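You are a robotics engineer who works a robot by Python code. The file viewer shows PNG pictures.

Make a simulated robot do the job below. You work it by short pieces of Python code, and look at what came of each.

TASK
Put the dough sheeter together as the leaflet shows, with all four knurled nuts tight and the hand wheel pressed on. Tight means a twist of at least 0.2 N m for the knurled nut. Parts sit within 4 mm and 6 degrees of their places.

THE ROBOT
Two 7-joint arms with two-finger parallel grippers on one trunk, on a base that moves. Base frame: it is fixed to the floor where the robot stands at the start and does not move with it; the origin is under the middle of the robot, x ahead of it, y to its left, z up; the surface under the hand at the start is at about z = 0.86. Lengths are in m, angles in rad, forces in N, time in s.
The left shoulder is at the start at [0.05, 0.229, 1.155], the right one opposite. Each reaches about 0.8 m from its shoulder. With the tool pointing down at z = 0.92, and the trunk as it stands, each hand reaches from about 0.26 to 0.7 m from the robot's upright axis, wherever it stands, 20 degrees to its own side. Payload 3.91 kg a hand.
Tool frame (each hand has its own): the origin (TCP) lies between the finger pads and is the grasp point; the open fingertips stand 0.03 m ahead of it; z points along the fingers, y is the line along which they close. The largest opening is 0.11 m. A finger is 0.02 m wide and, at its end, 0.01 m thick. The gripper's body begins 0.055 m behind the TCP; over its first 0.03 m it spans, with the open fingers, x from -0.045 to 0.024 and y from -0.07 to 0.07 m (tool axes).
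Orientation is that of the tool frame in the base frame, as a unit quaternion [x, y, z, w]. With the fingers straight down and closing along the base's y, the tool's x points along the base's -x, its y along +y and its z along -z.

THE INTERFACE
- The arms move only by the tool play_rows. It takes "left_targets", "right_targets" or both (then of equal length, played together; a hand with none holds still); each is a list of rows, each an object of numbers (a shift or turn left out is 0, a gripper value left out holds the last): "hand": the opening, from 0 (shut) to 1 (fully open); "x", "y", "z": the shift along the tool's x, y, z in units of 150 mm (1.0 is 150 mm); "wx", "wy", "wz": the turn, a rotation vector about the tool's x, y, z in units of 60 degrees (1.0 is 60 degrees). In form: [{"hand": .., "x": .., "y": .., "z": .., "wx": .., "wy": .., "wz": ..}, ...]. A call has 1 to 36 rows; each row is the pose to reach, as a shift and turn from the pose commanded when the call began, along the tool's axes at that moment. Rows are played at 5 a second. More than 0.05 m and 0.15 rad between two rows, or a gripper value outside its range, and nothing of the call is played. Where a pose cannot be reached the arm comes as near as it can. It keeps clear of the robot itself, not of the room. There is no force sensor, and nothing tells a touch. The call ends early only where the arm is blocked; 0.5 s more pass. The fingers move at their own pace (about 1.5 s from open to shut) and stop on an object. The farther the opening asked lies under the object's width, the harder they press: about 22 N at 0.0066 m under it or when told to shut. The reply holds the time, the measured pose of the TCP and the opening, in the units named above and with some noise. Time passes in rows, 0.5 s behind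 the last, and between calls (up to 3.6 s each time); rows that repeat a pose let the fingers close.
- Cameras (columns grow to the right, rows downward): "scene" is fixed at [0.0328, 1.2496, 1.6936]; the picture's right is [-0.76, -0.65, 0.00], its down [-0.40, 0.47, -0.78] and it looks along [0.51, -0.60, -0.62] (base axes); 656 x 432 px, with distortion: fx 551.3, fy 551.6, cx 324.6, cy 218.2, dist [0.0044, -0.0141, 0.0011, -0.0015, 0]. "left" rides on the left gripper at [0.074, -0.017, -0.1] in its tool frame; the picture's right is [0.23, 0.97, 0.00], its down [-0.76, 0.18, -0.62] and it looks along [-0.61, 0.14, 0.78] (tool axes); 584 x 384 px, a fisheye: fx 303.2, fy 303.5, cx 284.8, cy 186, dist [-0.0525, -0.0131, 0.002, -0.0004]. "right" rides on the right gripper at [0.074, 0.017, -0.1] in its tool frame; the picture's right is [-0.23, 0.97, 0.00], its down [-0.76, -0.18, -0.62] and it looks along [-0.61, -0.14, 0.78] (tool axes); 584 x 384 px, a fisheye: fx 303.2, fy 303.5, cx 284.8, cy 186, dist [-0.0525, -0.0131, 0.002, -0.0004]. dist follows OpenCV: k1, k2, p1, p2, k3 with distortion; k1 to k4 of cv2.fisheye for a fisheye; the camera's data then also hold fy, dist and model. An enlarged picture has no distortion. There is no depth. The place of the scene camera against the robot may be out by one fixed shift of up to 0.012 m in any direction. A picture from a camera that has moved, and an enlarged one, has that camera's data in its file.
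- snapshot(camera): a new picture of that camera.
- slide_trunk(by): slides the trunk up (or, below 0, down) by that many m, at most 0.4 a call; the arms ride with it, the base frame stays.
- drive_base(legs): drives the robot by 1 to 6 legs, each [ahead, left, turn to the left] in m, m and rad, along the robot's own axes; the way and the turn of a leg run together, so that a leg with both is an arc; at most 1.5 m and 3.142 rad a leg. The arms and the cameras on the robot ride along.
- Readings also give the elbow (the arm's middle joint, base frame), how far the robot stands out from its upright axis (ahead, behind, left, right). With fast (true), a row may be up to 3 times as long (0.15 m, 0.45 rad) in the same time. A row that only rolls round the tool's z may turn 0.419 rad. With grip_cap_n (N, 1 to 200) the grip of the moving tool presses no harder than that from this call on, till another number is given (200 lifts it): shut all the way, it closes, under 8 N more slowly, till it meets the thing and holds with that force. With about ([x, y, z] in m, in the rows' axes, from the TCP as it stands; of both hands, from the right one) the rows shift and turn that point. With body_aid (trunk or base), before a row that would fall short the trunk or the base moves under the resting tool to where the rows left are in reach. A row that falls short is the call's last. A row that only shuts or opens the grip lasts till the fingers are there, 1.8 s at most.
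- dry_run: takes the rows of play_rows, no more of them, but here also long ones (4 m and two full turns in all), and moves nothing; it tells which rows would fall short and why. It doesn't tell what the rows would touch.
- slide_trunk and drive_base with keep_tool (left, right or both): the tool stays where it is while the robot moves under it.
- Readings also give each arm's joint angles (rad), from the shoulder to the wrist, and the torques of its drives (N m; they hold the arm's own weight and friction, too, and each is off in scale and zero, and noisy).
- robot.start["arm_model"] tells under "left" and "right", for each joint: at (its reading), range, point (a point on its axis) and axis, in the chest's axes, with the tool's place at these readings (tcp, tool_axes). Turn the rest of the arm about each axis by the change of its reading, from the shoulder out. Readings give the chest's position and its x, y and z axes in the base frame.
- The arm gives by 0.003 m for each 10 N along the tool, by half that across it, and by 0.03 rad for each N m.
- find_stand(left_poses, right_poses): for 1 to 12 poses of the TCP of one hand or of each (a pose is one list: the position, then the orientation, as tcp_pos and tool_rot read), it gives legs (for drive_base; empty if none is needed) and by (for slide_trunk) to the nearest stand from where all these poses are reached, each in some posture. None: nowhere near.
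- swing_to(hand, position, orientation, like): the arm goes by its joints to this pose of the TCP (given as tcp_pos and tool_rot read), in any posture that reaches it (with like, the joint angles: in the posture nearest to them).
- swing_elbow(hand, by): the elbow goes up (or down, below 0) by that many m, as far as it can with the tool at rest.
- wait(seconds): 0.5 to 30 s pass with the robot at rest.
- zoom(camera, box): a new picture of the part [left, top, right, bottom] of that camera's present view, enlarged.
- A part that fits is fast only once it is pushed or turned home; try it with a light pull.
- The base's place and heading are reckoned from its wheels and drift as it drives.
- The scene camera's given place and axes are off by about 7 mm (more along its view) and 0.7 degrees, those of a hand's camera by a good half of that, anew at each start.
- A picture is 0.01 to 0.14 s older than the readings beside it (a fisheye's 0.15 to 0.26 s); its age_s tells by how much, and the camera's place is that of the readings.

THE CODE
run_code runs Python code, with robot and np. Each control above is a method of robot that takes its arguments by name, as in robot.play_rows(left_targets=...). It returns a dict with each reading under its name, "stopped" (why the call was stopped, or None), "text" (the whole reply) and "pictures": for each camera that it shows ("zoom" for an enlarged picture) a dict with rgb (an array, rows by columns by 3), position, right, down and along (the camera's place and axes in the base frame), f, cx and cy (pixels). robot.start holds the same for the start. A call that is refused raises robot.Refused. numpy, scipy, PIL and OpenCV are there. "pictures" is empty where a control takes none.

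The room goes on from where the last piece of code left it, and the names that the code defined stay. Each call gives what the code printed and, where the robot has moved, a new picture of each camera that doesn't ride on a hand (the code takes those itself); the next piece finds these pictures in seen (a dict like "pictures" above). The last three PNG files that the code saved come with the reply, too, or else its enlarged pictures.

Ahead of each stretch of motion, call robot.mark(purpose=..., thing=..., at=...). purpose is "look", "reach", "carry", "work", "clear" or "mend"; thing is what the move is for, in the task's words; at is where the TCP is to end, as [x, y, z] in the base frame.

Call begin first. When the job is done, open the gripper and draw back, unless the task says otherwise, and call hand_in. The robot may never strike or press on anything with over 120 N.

Request:
begin()

```text
The code runs in /workdir/runs/start0.
t: 0.0
left_tcp_pos: [0.3199, 0.2668, 1.1734]
left_tool_rot: [-0.001, 1.0, 0.0, 0.0]
left_finger_gap: 0.1099
left_joint angles: [-0.171, 2.213, 0.661, 2.079, -0.815, 1.59, -2.349]
left_joint torques: [4.55, 6.74, 4.36, -3.52, 0.03, -0.03, 0.03]
left_elbow: [0.1007, 0.4699, 1.3452]
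right_tcp_pos: [0.4102, -0.0712, 1.103]
right_tool_rot: [0.0, 1.0, 0.0, 0.0]
right_finger_gap: 0.11
right_joint angles: [1.894, 0.478, -1.517, 1.772, -1.248, 1.709, -1.819]
right_joint torques: [12.87, 0.66, 5.3, -1.3, 0.21, -0.11, -0.09]
right_elbow: [0.3204, -0.3543, 1.2456]
trunk travel left (down, up): [-0.375, 0.128]
robot x, y, heading: [-0.001, -0.0027, -0.001]
stands out: [0.455, 0.295, 0.544, 0.411]
chest position: [-0.0007, -0.0001, 1.1543]
chest axes: [[1.0, 0.0, 0.0], [0.0, 1.0, 0.0], [0.0, 0.0, 1.0]]
at 0 s; pictures: scene
```

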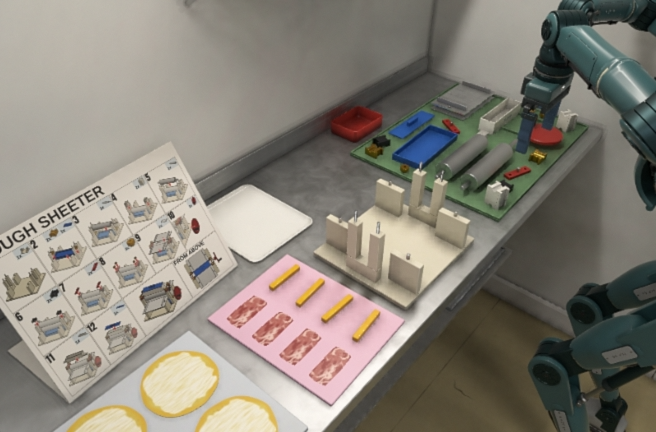

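```python
from PIL import Image
import cv2, os
def save(p,name,scale=1):
    im=Image.fromarray(p['rgb'] if isinstance(p,dict) else p)
    if scale!=1: im=im.resize((int(im.width*scale),int(im.height*scale)),Image.LANCZOS)
    im.save(name)
print(robot.start.keys())
print(robot.start['arm_model'])
z=robot.zoom(camera='scene',box=[0,130,250,410])
print(z['text']); print(z['pictures']['zoom']['rgb'].shape)
save(z['pictures']['zoom'],'leaf.png')
z=robot.zoom(camera='scene',box=[340,60,610,240]);save(z['pictures']['zoom'],'mat.png')
z=robot.zoom(camera='scene',box=[300,150,490,320]);save(z['pictures']['zoom'],'frame.png')
```

```text
dict_keys(['stopped', 'text', 't', 'left_tcp_pos', 'left_tool_rot', 'left_finger_gap', 'left_joint angles', 'left_joint torques', 'left_elbow', 'right_tcp_pos', 'right_tool_rot', 'right_finger_gap', 'right_joint angles', 'right_joint torques', 'right_elbow', 'trunk travel left (down, up)', 'robot x, y, heading', 'stands out', 'chest position', 'chest axes', 'pictures', 'arm_model'])
{'left': {'at': [-0.17087, 2.21273, 0.66165, 2.07939, -0.81455, 1.58982, -2.34991], 'range': [[-1.15192, 2.96706], [-0.40143, 2.56563], [-2.56563, 2.56563], [0.03491, 2.51327], [-2.86234, 2.86234], [-2.00713, 2.00713], [-3.00197, 3.00197]], 'point': [[0.05, 0.1646, 0.0], [0.05, 0.229, 0.0], [0.0595, 0.3035, 0.0549], [0.0988, 0.4699, 0.1899], [0.1764, 0.4121, 0.2055], [0.3197, 0.2669, 0.2093], [0.3197, 0.2669, 0.1543]], 'axis': [[0.0, -1.0, 0.0], [0.9854, 0.0, -0.1701], [-0.1018, -0.8009, -0.59], [0.498, 0.4724, -0.7272], [-0.7026, 0.7113, -0.019], [0.7115, 0.7027, 0.0001], [-0.0001, 0.0, 1.0]], 'slides': [False, False, False, False, False, False, False], 'tcp': [0.3198, 0.2669, 0.0193], 'tool_axes': [[-1.0, -0.0001, -0.0001], [-0.0001, 1.0, 0.0], [0.0001, 0.0, -1.0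]]}, 'right': {'at': [1.89316, 0.47909, -1.51687, 1.77203, -1.24756, 1.70798, -1.81828], 'range': [[-1.15192, 2.96706], [-0.40143, 2.56563], [-2.56563, 2.56563], [0.03491, 2.51327], [-2.86234, 2.86234], [-2.00713, 2.00713], [-3.00197, 3.00197]], 'point': [[0.05, -0.1646, 0.0], [0.05, -0.229, 0.0], [0.1283, -0.2719, 0.0261], [0.3193, -0.3542, 0.0911], [0.3608, -0.2675, 0.1105], [0.4103, -0.0715, 0.1384], [0.4103, -0.0715, 0.0834]], 'axis': [[0.0, -1.0, 0.0], [0.3167, 0.0, -0.9485], [0.8417, -0.461, 0.2811], [-0.3398, -0.0478, 0.9393], [0.2428, 0.9604, 0.1367], [-0.9695, 0.2451, 0.0], [0.0, 0.0, -1.0]], 'slides': [False, False, False, False, False, False, False], 'tcp': [0.4103, -0.0715, -0.0516], 'tool_axes': [[-1.0, 0.0001, 0.0], [0.0001, 1.0, 0.0], [0.0, 0.0, -1.0]]}}
1.56 times; it has an f, cx and cy of its own
(437, 656, 3)
at 0 s; pictures: leaf.png, mat.png, frame.png
```

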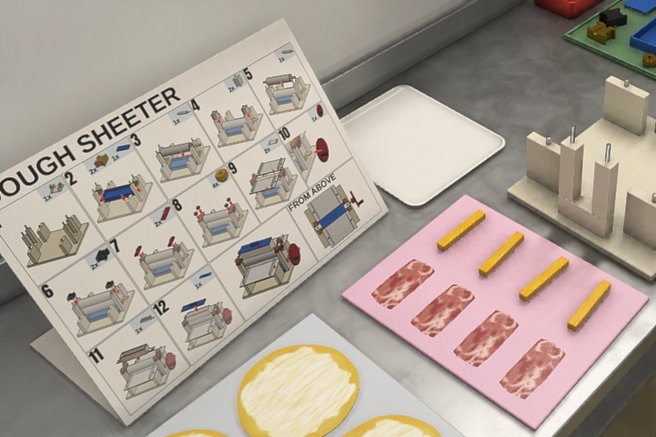

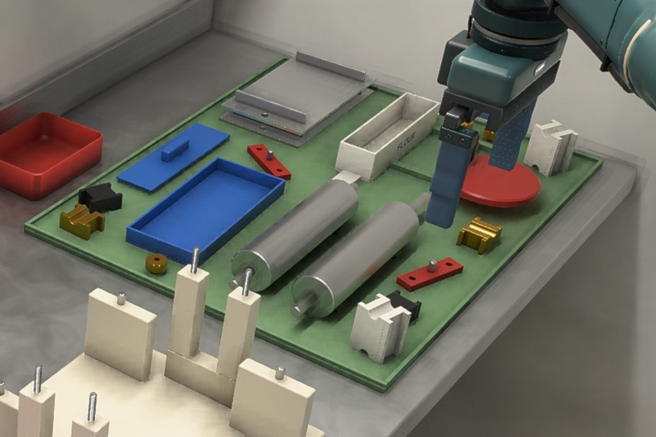

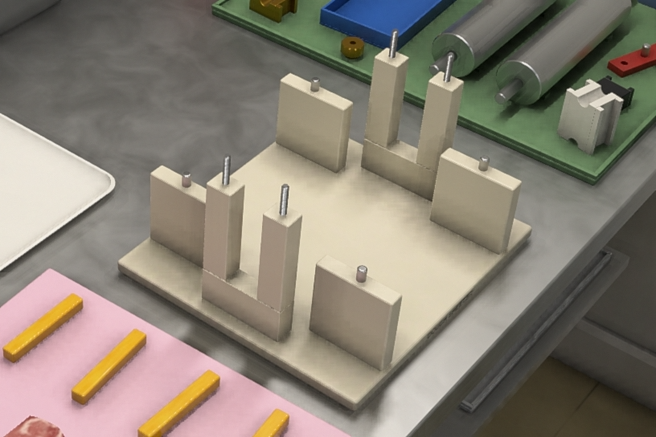

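```python
def zm(cam,box,name=None,scale=1):
    z=robot.zoom(camera=cam,box=list(box))
    p=z['pictures']['zoom']
    if name: save(p,name,scale)
    return p
zm('scene',[0,225,110,315],'a.png',1.5)
zm('scene',[70,170,195,265],'b.png',1.5)
zm('scene',[20,275,130,365],'c.png',1.5)
```

```text
at 0 s; pictures: a.png, b.png, c.png
```

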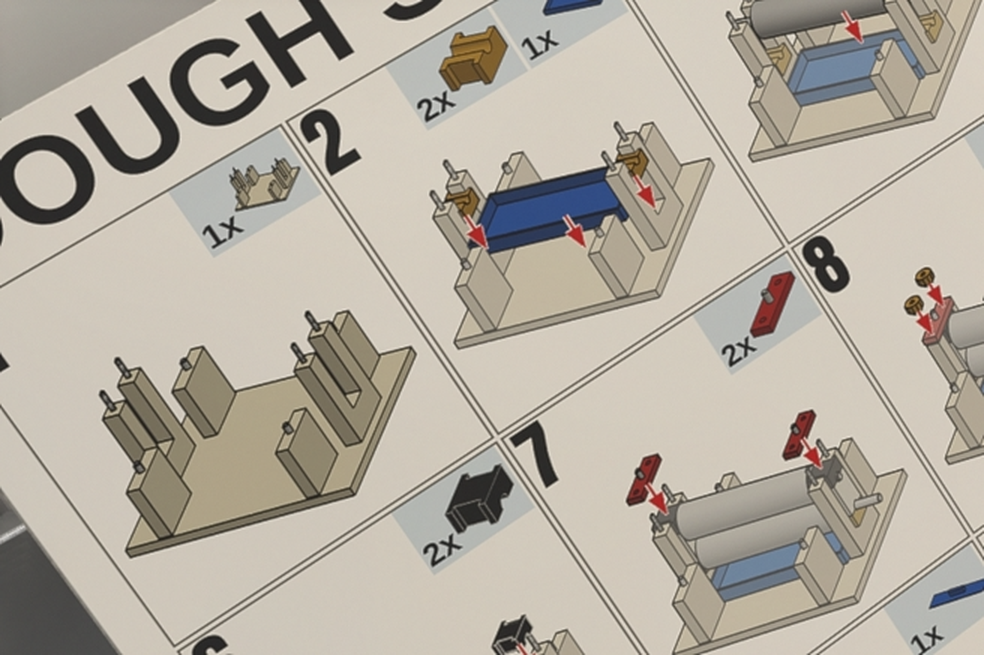

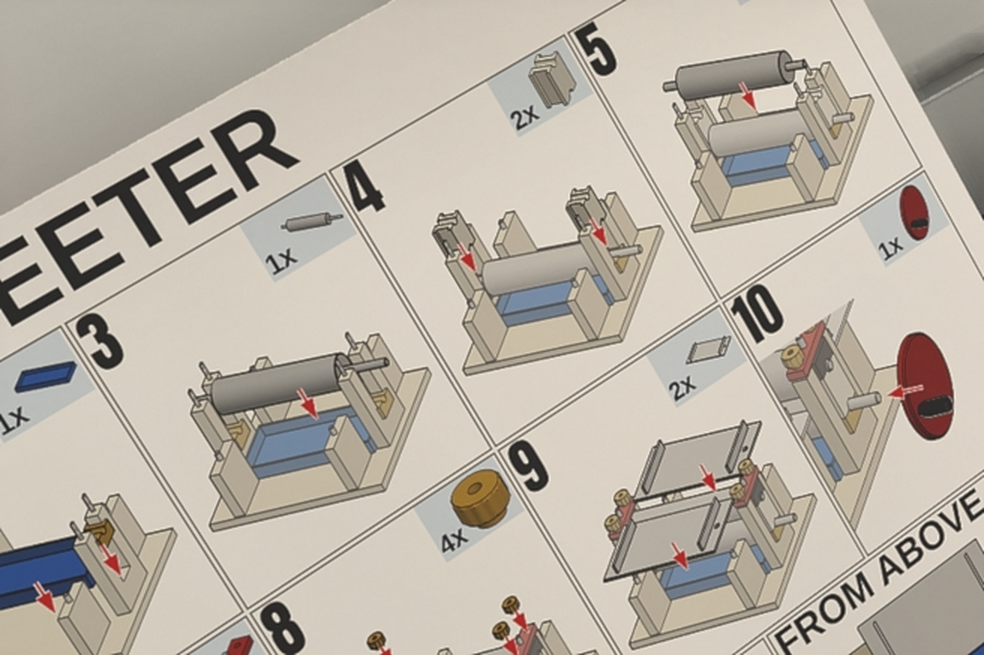

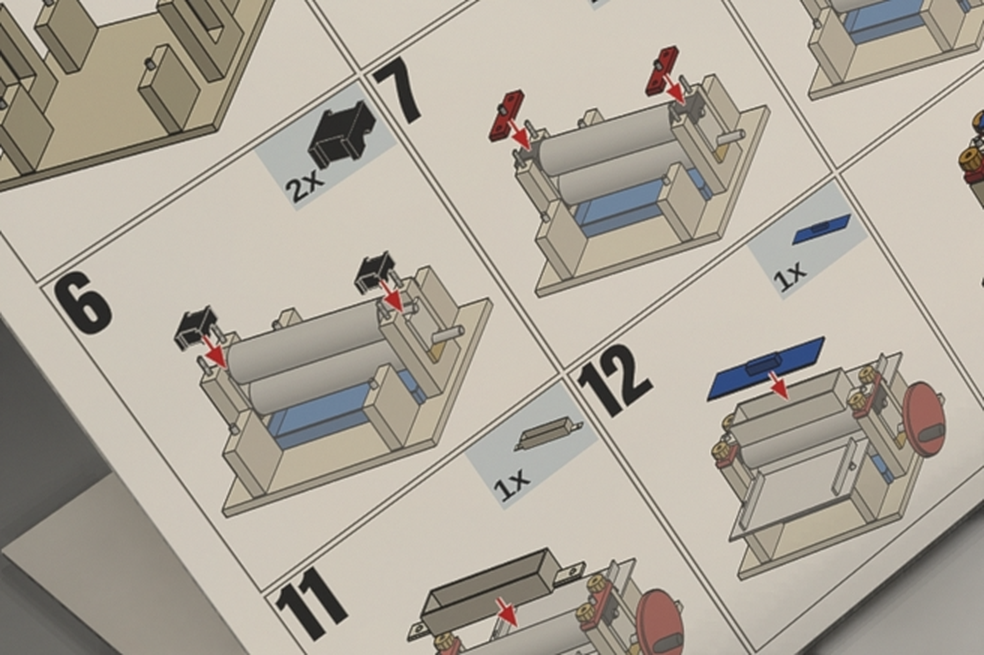

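```python
zm('scene',[125,225,235,325],'a.png',1.7)
zm('scene',[45,320,150,400],'b.png',1.7)
zm('scene',[95,200,205,290],'c.png',1.7)
```

```text
at 0 s; pictures: a.png, b.png, c.png
```

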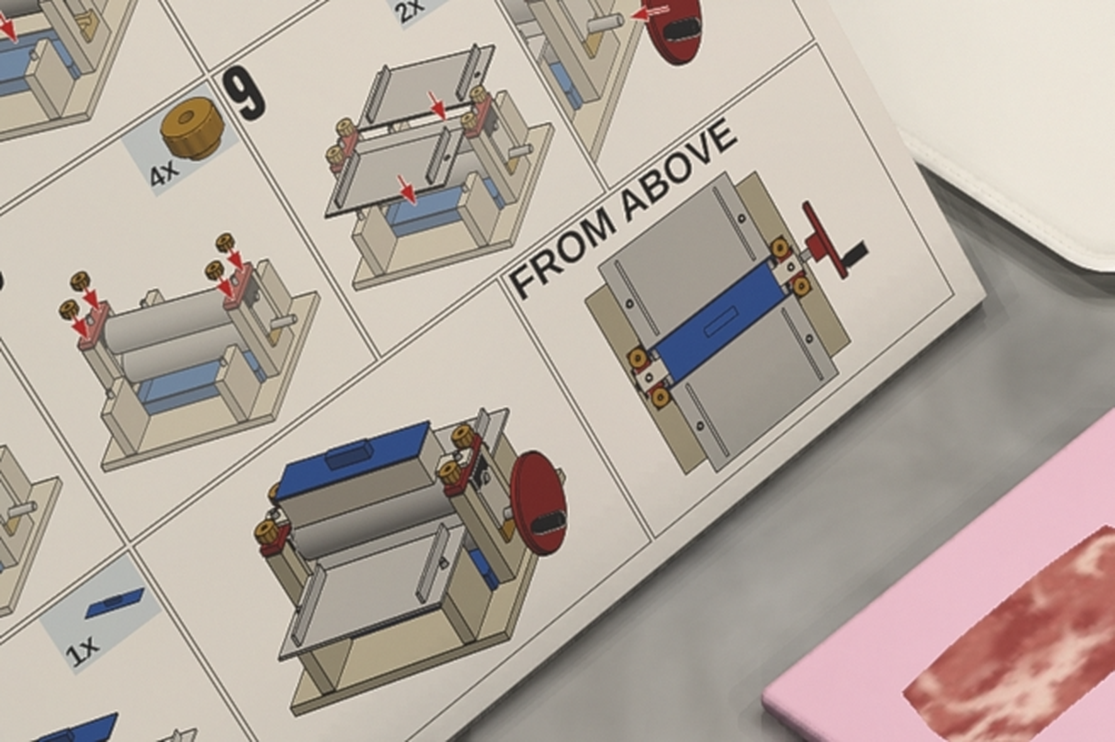

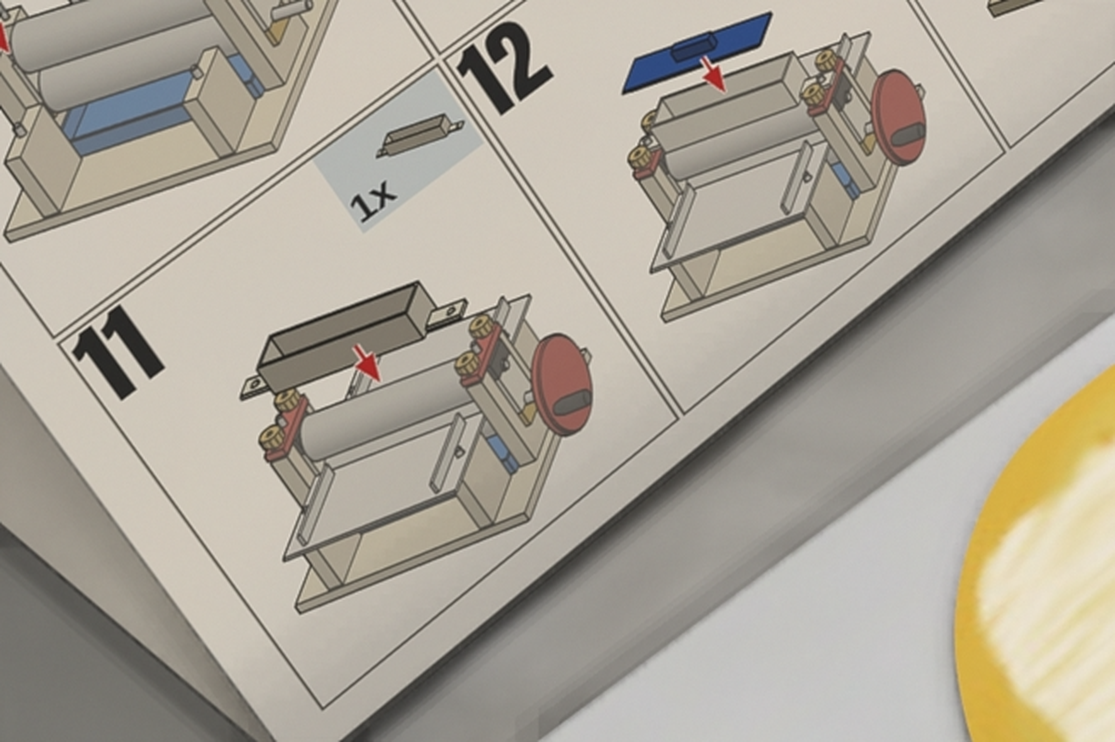

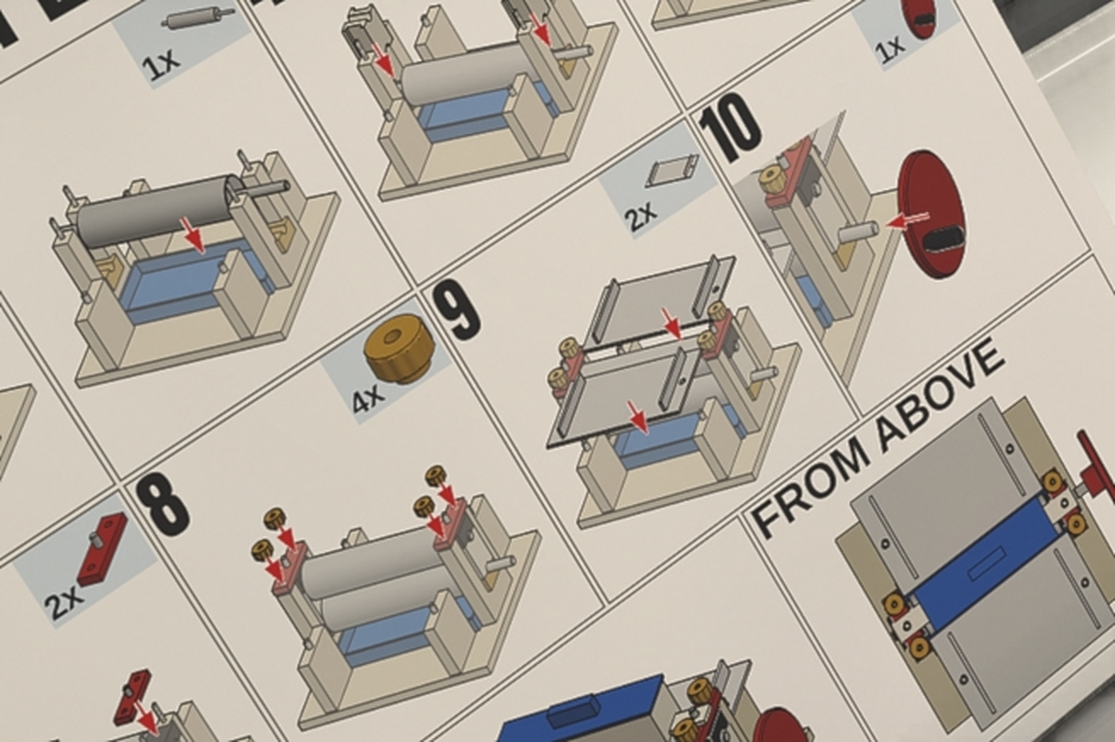

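```python
L=robot.snapshot(camera='left'); R=robot.snapshot(camera='right')
print(L['text']);
pl=L['pictures']['left']; pr=R['pictures']['right']
print({k:v for k,v in pl.items() if k!='rgb'})
print({k:v for k,v in pr.items() if k!='rgb'})
print({k:v for k,v in robot.start['pictures']['scene'].items() if k!='rgb'})
save(pl,'a.png',2); save(pr,'b.png',2)
```

```text
taken
{'position': array([0.2458, 0.2493, 1.2741]), 'right': array([-0.2265,  0.974 ,  0.    ]), 'down': array([0.7614, 0.1771, 0.6237]), 'along': array([ 0.6075,  0.1413, -0.7817]), 'f': 303.2, 'cx': 284.8, 'cy': 186.0, 'fy': 303.5, 'dist': array([-0.0525, -0.0131,  0.002 , -0.0004]), 'model': 'fisheye', 'age_s': 0.221}
{'position': array([ 0.3359, -0.0562,  1.203 ]), 'right': array([ 2.272e-01,  9.738e-01, -4.000e-04]), 'down': array([ 0.761 , -0.1774,  0.624 ]), 'along': array([ 0.6076, -0.1421, -0.7813]), 'f': 303.2, 'cx': 284.8, 'cy': 186.0, 'fy': 303.5, 'dist': array([-0.0525, -0.0131,  0.002 , -0.0004]), 'model': 'fisheye', 'age_s': 0.188}
{'position': array([0.0328, 1.2496, 1.6936]), 'right': array([-0.7607, -0.6491,  0.    ]), 'down': array([-0.4034,  0.4728, -0.7834]), 'along': array([ 0.5085, -0.5959, -0.6215]), 'f': 551.3, 'cx': 324.6, 'cy': 218.2, 'fy': 551.6, 'dist': array([ 0.0044, -0.0141,  0.0011, -0.0015,  0.    ]), 'model': 'radial', 'age_s': 0.023}
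at 0 s; pictures: a.png, b.png
```

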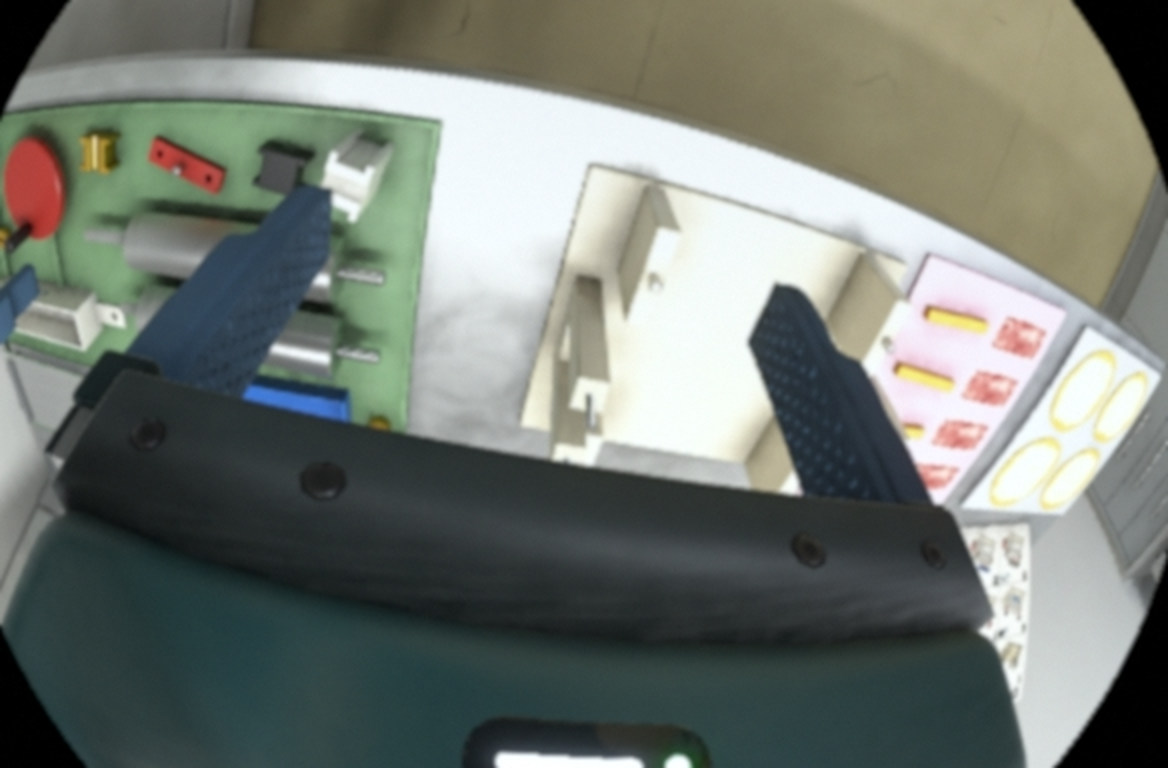

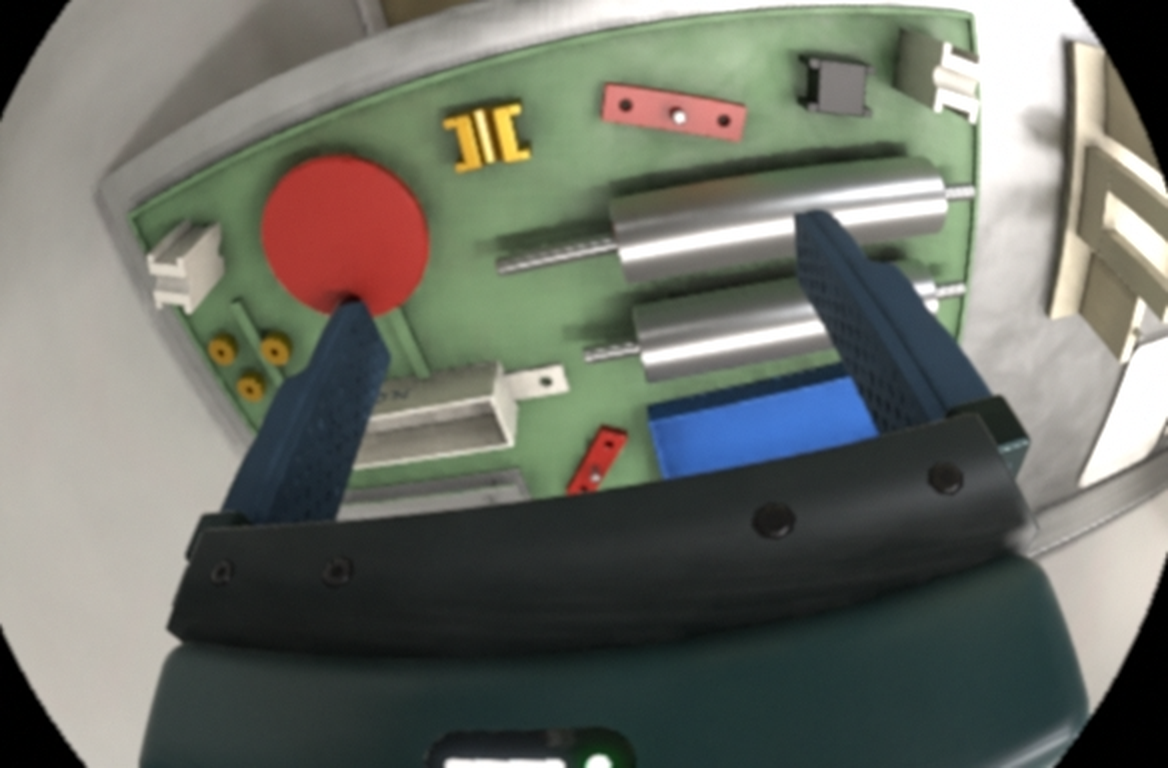

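```python
from scipy.spatial.transform import Rotation as Rot
np.set_printoptions(precision=4,suppress=True,linewidth=160)
def camR(p): return np.array([p['right'],p['down'],p['along']],float)
def proj(p,X):
    X=np.atleast_2d(np.array(X,float)); c=(X-p['position'])@camR(p).T
    f=p['f']; fy=p.get('fy',f); m=p.get('model',None)
    if m=='fisheye':
        r=np.hypot(c[:,0],c[:,1]); th=np.arctan2(r,c[:,2]); k=p['dist']
        td=th*(1+k[0]*th**2+k[1]*th**4+k[2]*th**6+k[3]*th**8)
        s=td/np.maximum(r,1e-12); x=c[:,0]*s; y=c[:,1]*s
    else:
        x=c[:,0]/c[:,2]; y=c[:,1]/c[:,2]
        if m=='radial':
            k1,k2,p1,p2,k3=p['dist']; r2=x*x+y*y; d=1+k1*r2+k2*r2**2+k3*r2**3
            x,y=x*d+2*p1*x*y+p2*(r2+2*x*x), y*d+p1*(r2+2*y*y)+2*p2*x*y
    return np.c_[f*x+p['cx'],fy*y+p['cy']]
def ray(p,uv):
    u,v=uv; f=p['f']; fy=p.get('fy',f); m=p.get('model',None)
    x=(u-p['cx'])/f; y=(v-p['cy'])/fy
    if m=='fisheye':
        td=np.hypot(x,y); th=td; k=p['dist']
        for i in range(30): th=td/(1+k[0]*th**2+k[1]*th**4+k[2]*th**6+k[3]*th**8)
        s=np.sin(th)/max(td,1e-12); d=np.array([x*s,y*s,np.cos(th)])
    else:
        if m=='radial':
            K=np.array([[f,0,p['cx']],[0,fy,p['cy']],[0,0,1]])
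            x,y=cv2.undistortPoints(np.array([[[u,v]]],float),K,np.array(p['dist']))[0,0]
        d=np.array([x,y,1.])
    d=camR(p).T@d
    return d/np.linalg.norm(d)
def hit(p,uv,z):
    d=ray(p,uv); return p['position']+d*(z-p['position'][2])/d[2]
def tri(obs):
    A=np.zeros((3,3));b=np.zeros(3)
    for p,uv in obs:
        d=ray(p,uv);M=np.eye(3)-np.outer(d,d);A+=M;b+=M@p['position']
    X=np.linalg.solve(A,b)
    res=[np.linalg.norm(np.cross(X-p['position'],ray(p,uv))) for p,uv in obs]
    return X,np.array(res)
a=zm('right',[40,40,240,210],'a.png',1.7)
print({k:v for k,v in a.items() if k!='rgb'},a['rgb'].shape)
b=zm('right',[200,10,400,160],'b.png',1.7)
c=zm('right',[370,0,520,110],'c.png',1.7)
```

```text
{'position': array([ 0.3359, -0.0562,  1.203 ]), 'right': array([ 0.2272,  0.9738, -0.0004]), 'down': array([ 0.761 , -0.1774,  0.624 ]), 'along': array([ 0.6076, -0.1421, -0.7813]), 'f': 485.3, 'cx': 656.2, 'cy': 460.6, 'age_s': 0.188} (584, 584, 3)
at 0 s; pictures: a.png, b.png, c.png
```

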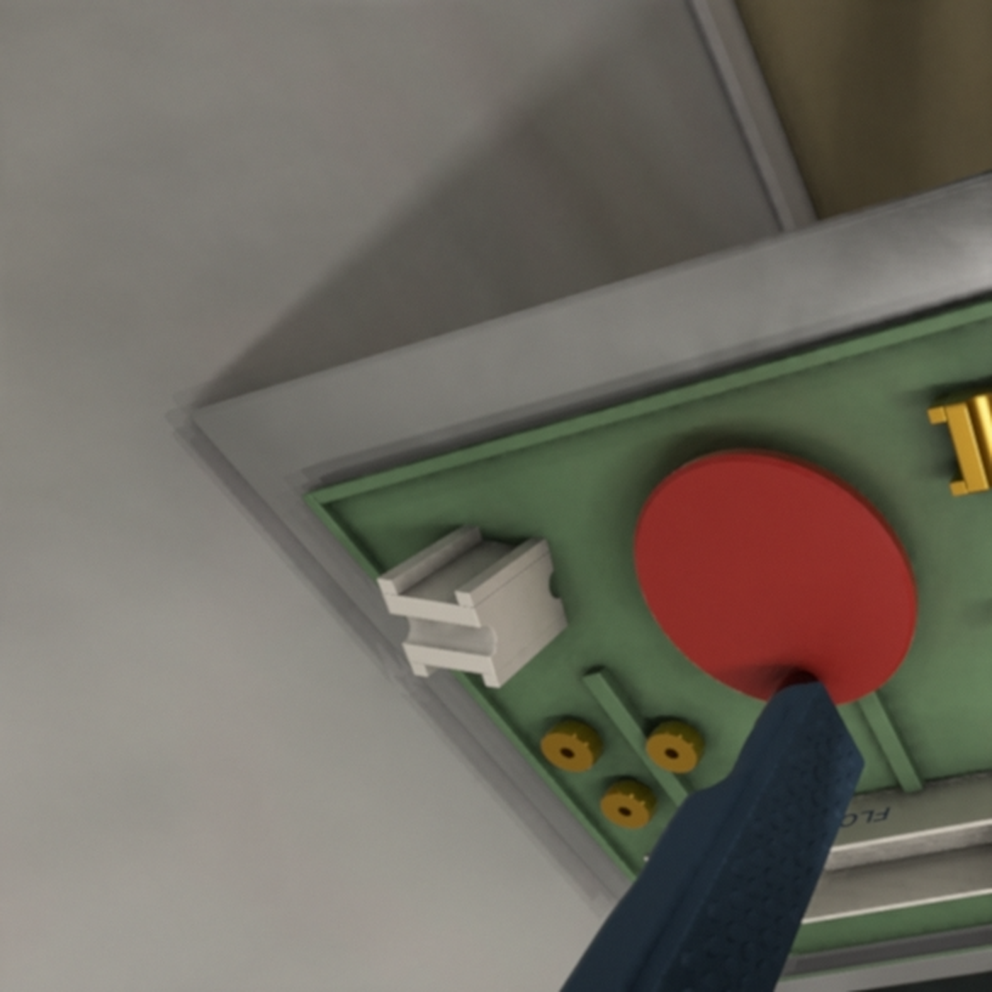

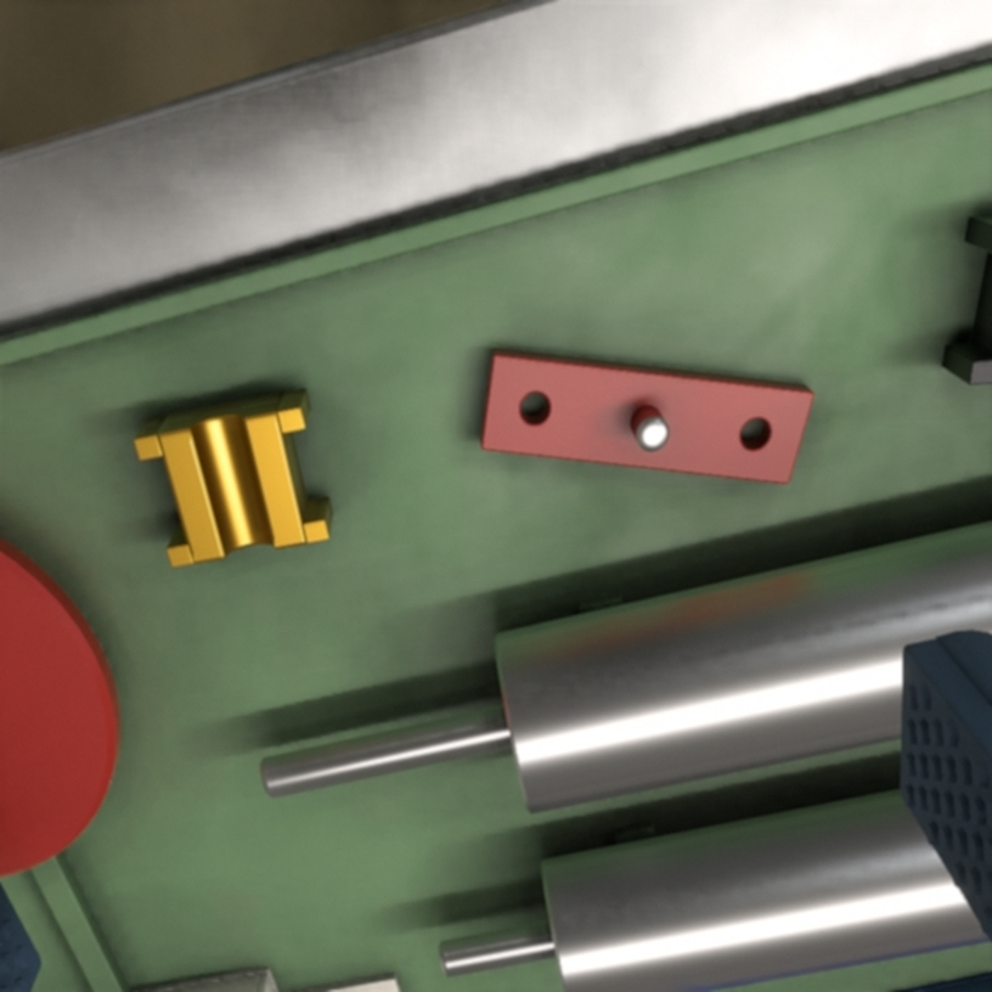

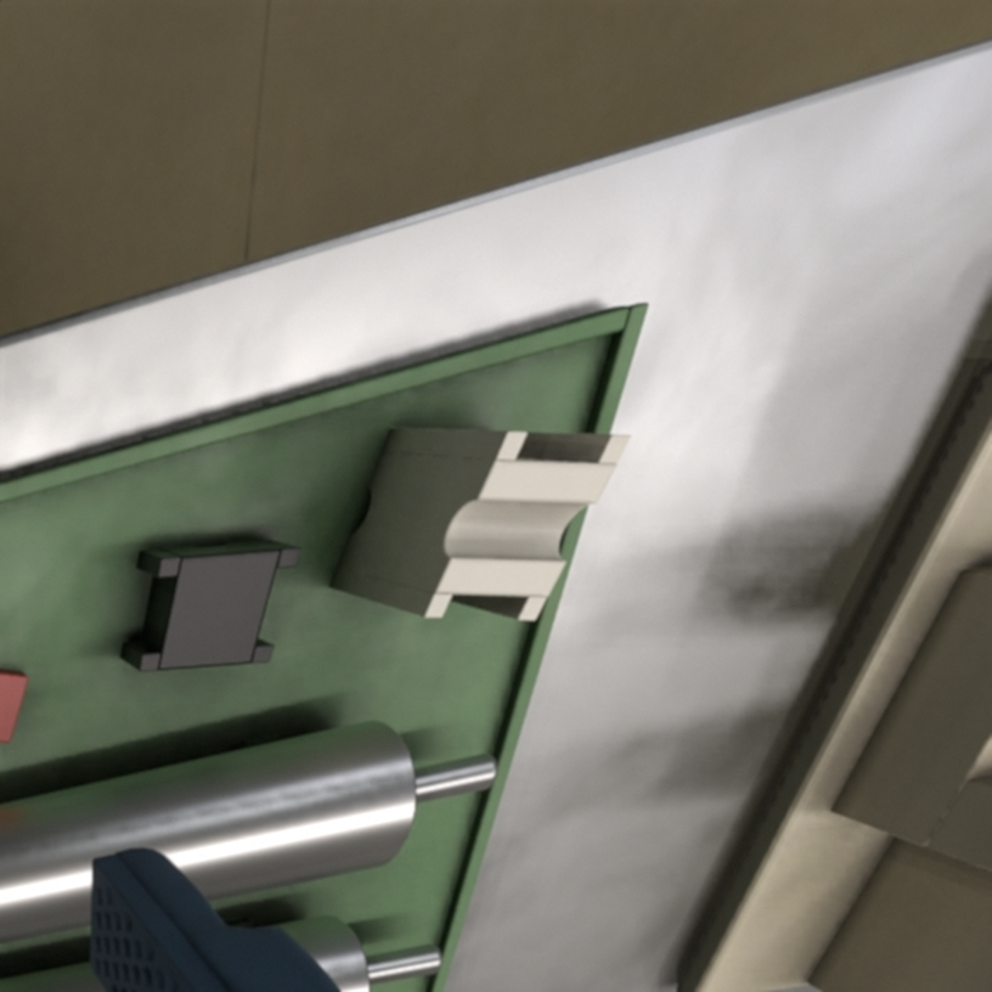

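```python
from PIL import ImageDraw, ImageFont
try: FONT=ImageFont.truetype('DejaVuSans.ttf',13)
except Exception: FONT=ImageFont.load_default()
def snap(cam): return robot.snapshot(camera=cam)['pictures'][cam]
def zoom_at(cam,pts,base=None,pad=2):
    base=base or snap(cam); uv=proj(base,pts); H,W=base['rgb'].shape[:2]
    l,t=uv.min(0)-pad; r,b=uv.max(0)+pad
    box=[int(max(0,l)),int(max(0,t)),int(min(W,np.ceil(r))),int(min(H,np.ceil(b)))]
    return zm(cam,box)
def plane_img(p,O,U,V,hu,hv,n=900):
    # picture of plane O+u*U+v*V ; u to the right, v downward
    s=2*max(hu,hv)/n; nu=int(2*hu/s); nv=int(2*hv/s)
    uu,vv=np.meshgrid((np.arange(nu)+.5)*s-hu,(np.arange(nv)+.5)*s-hv)
    X=np.array(O)+uu[...,None]*np.array(U)+vv[...,None]*np.array(V)
    uv=proj(p,X.reshape(-1,3)).reshape(nv,nu,2).astype(np.float32)
    return cv2.remap(p['rgb'],uv[...,0],uv[...,1],cv2.INTER_CUBIC),s
def ortho(p,c,hx,hy=None,name=None,step=0.01,n=900,marks=(),grid=True):
    hy=hy or hx
    img,s=plane_img(p,c,[0,-1,0],[-1,0,0],hy,hx,n)
    im=Image.fromarray(img).convert('RGB'); d=ImageDraw.Draw(im,'RGBA')
    f=lambda x,y:((c[1]+hy-y)/s-.5,(c[0]+hx-x)/s-.5)
    for x in np.arange(np.ceil((c[0]-hx)/step)*step,c[0]+hx,step):
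        v=f(x,0)[1]; d.line([(0,v),(im.width if grid else 12,v)],fill=(0,255,255,70 if grid else 255)); d.text((2,v),'%.3f'%x,fill=(255,0,255,255),font=FONT)
    for y in np.arange(np.ceil((c[1]-hy)/step)*step,c[1]+hy,step):
        u=f(0,y)[0]; d.line([(u,0),(u,im.height if grid else 12)],fill=(0,255,255,70 if grid else 255)); d.text((u+2,2),'%.3f'%y,fill=(255,0,255,255),font=FONT)
    for m in marks:
        u,v=f(m[0],m[1]); d.line([(u-6,v),(u+6,v)],fill=(0,255,0,255)); d.line([(u,v-6),(u,v+6)],fill=(0,255,0,255))
    if name: im.save(name)
    return im
sc0=robot.start['pictures']['scene']
pm=zm('scene',[340,60,610,240]); pf=zm('scene',[300,150,490,320])
ortho(pm,[0.47,-0.15,0.865],0.25,0.35,'a.png',0.05,1200)
ortho(pf,[0.40,0.35,0.865],0.2,0.2,'b.png',0.05)
ortho(pr,[0.42,-0.1,0.865],0.25,0.4,'c.png',0.05,1200)
```

```text
at 0 s; pictures: a.png, b.png, c.png
```

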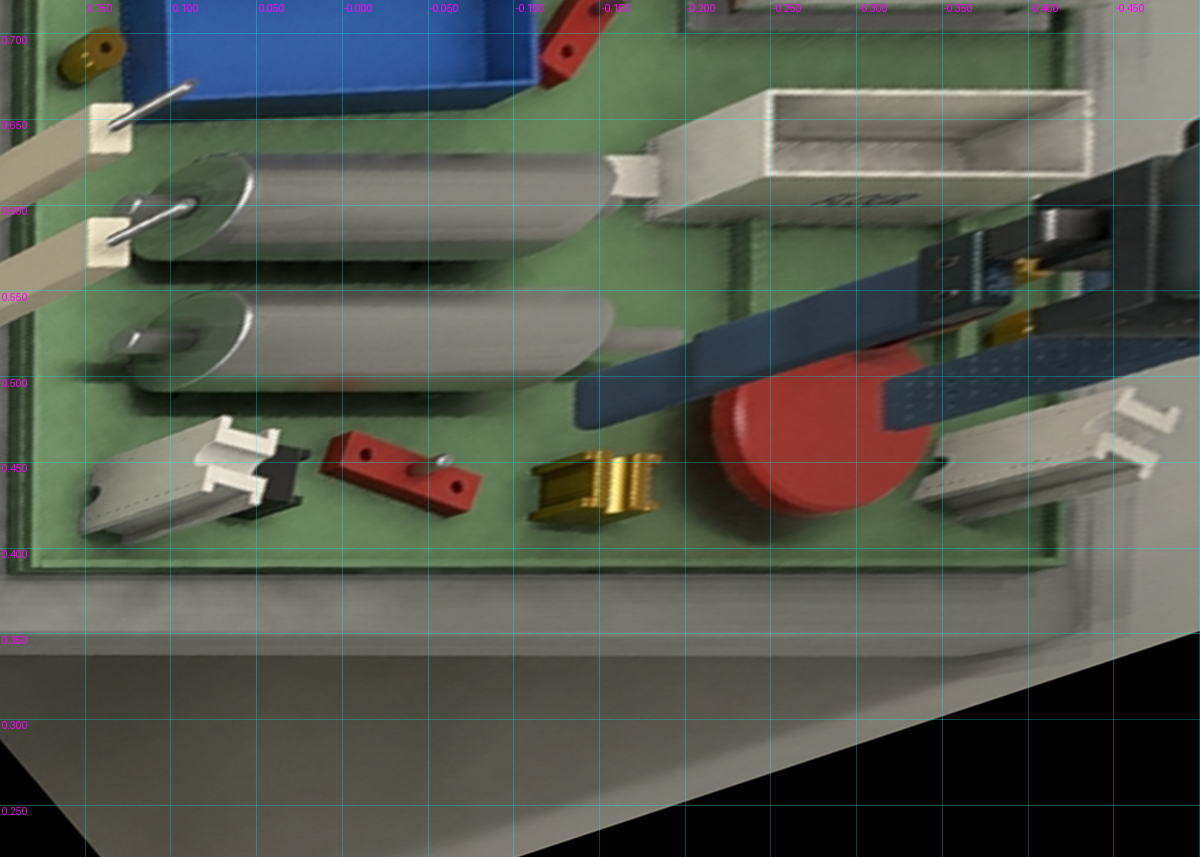

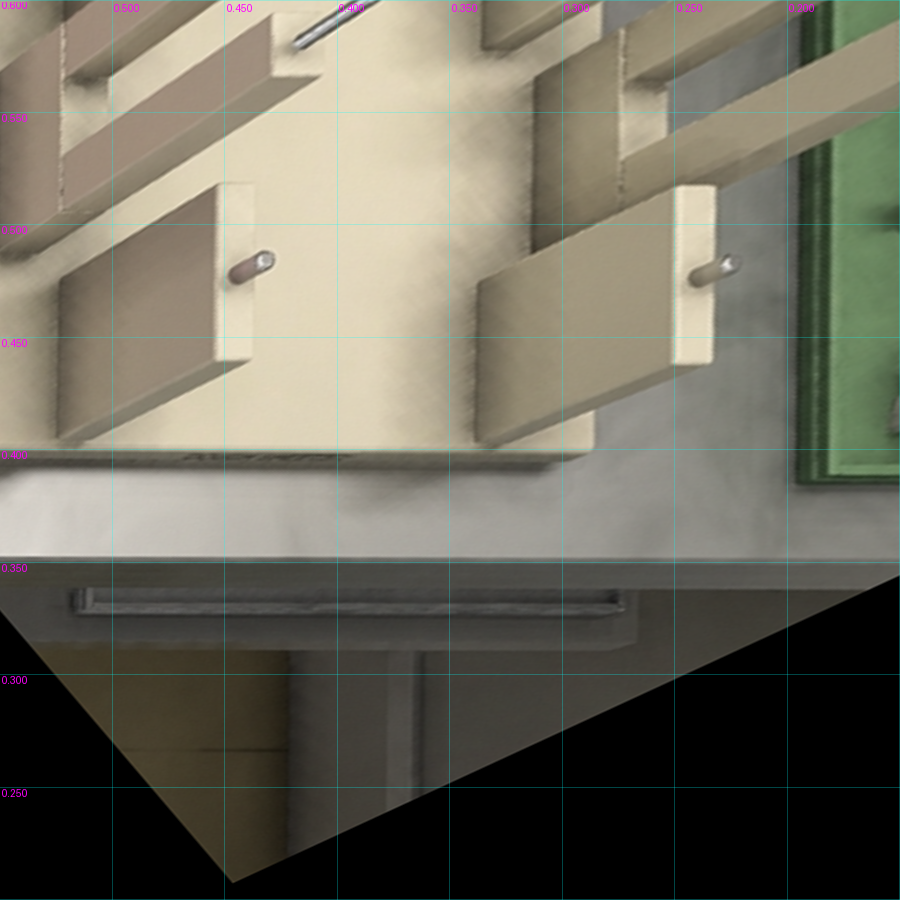

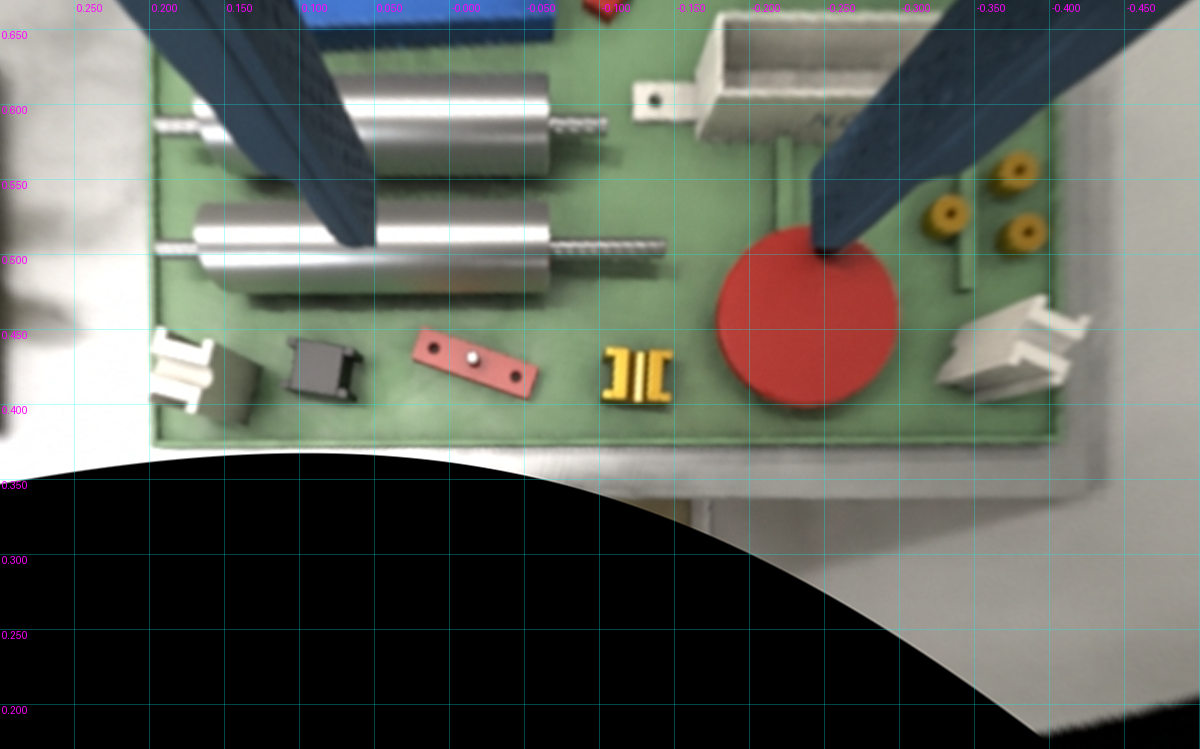

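```python
def hitp(p,uv,ax,val):
    d=ray(p,uv); return p['position']+d*(val-p['position'][ax])/d[ax]
print('skirting',hit(sc0,(500,300),0),hit(sc0,(565,328),0))
print('knee y=0',hitp(sc0,(530,365),1,0.0),hitp(sc0,(530,365),1,0.08))
print('corner',hit(sc0,(432,72),0.86), hit(sc0,(603,130),0.86))
zm('scene',[400,200,656,432],'a.png',1.5)
zm('scene',[420,65,530,145],'b.png',1.7)
zm('scene',[345,100,465,185],'c.png',1.7)
```

```text
skirting [ 0.5069 -0.4323 -0.    ] [ 0.2421 -0.4613 -0.    ]
knee y=0 [0.2389 0.     0.2377] [0.2257 0.08   0.3309]
corner [ 0.9743 -0.4597  0.86  ] [ 0.3491 -0.4325  0.86  ]
at 0 s; pictures: a.png, b.png, c.png
```

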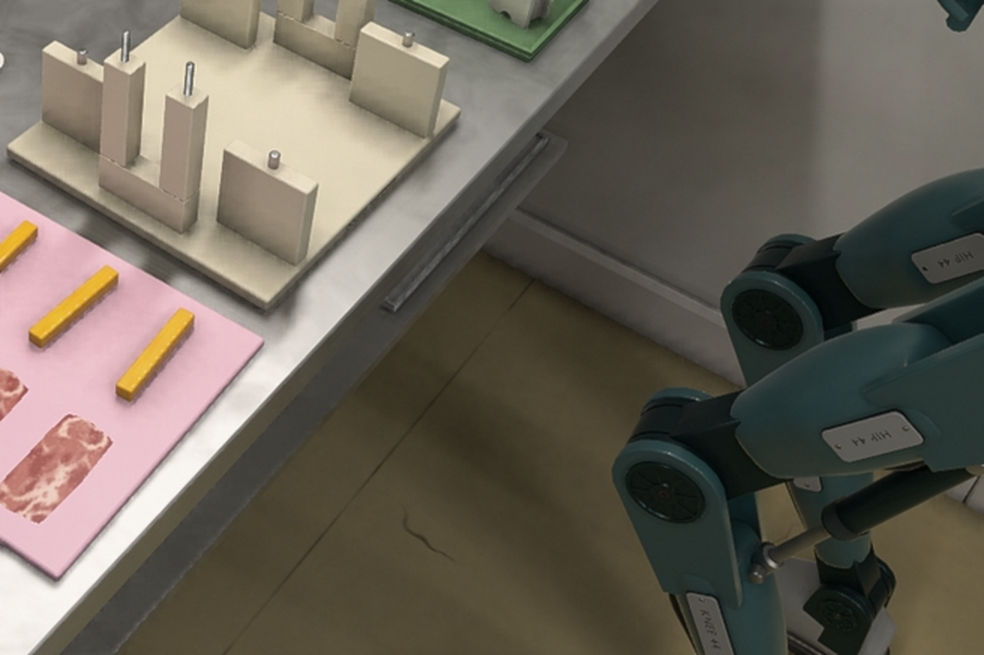

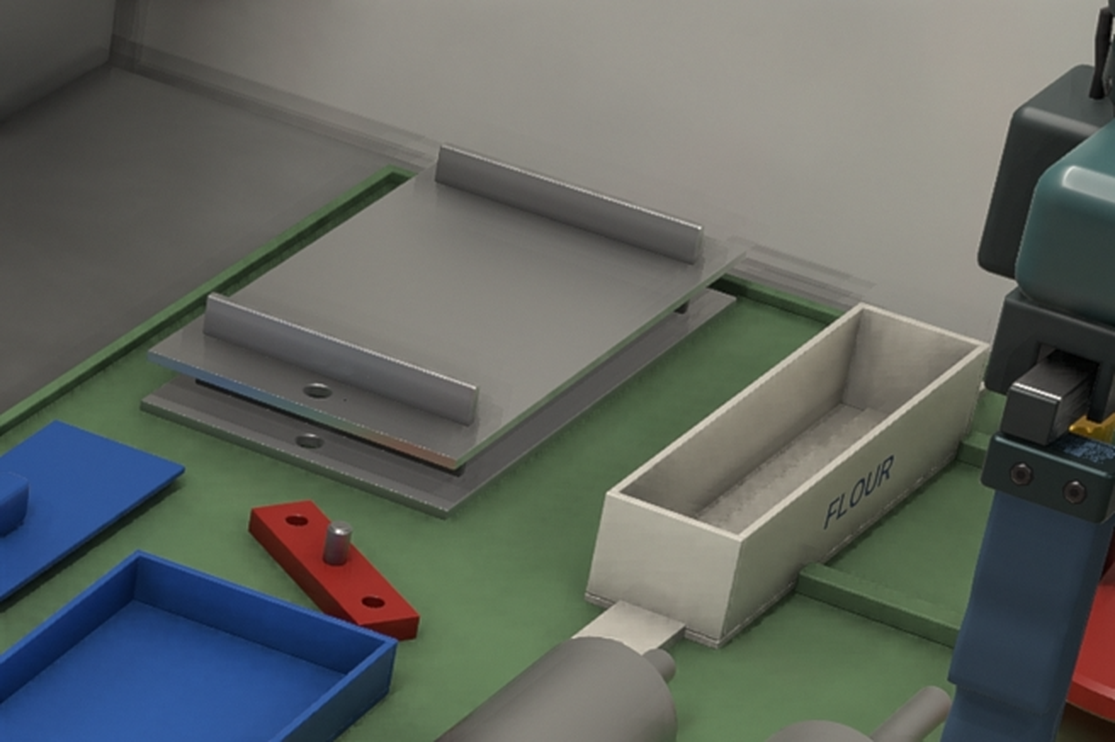

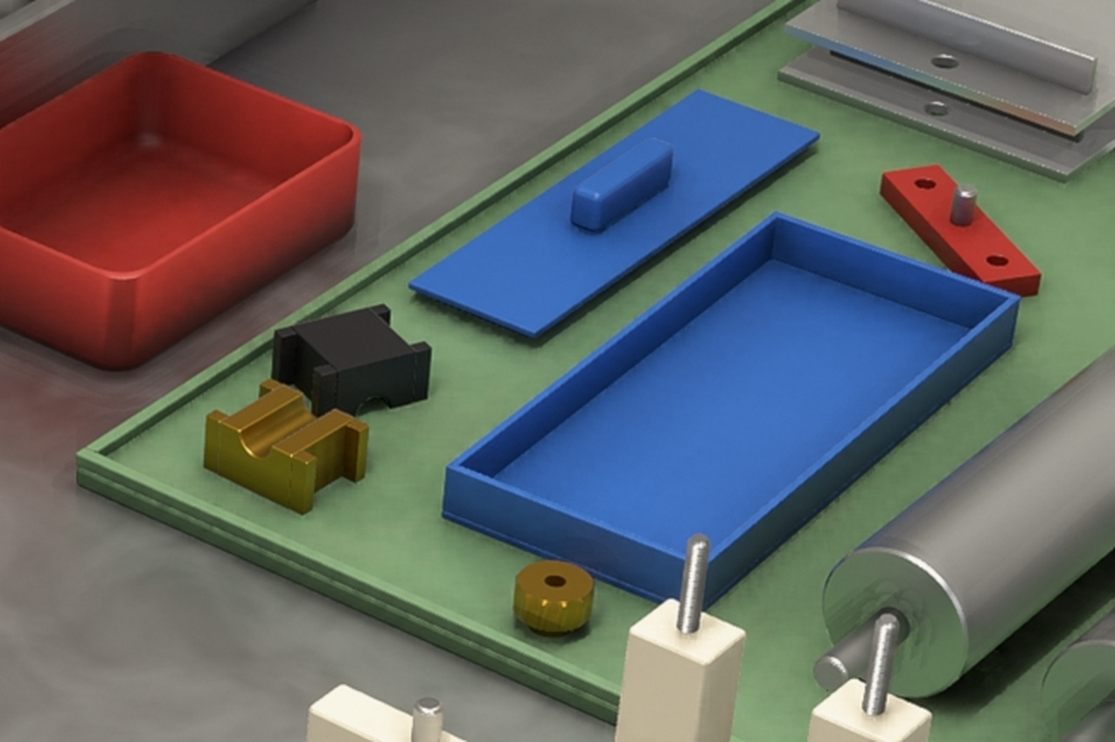

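```python
s1=zm('scene',[315,205,425,295],'a.png',1.7)
s2=zm('scene',[368,160,478,255],'b.png',1.7)
l1=zm('left',[250,70,400,240],'c.png',1.9)
for p in (s1,s2,l1): print(p['f'],p['rgb'].shape)
```

```text
2680.8 (437, 656, 3)
2537.1 (437, 656, 3)
935.3 (584, 584, 3)
at 0 s; pictures: a.png, b.png, c.png
```

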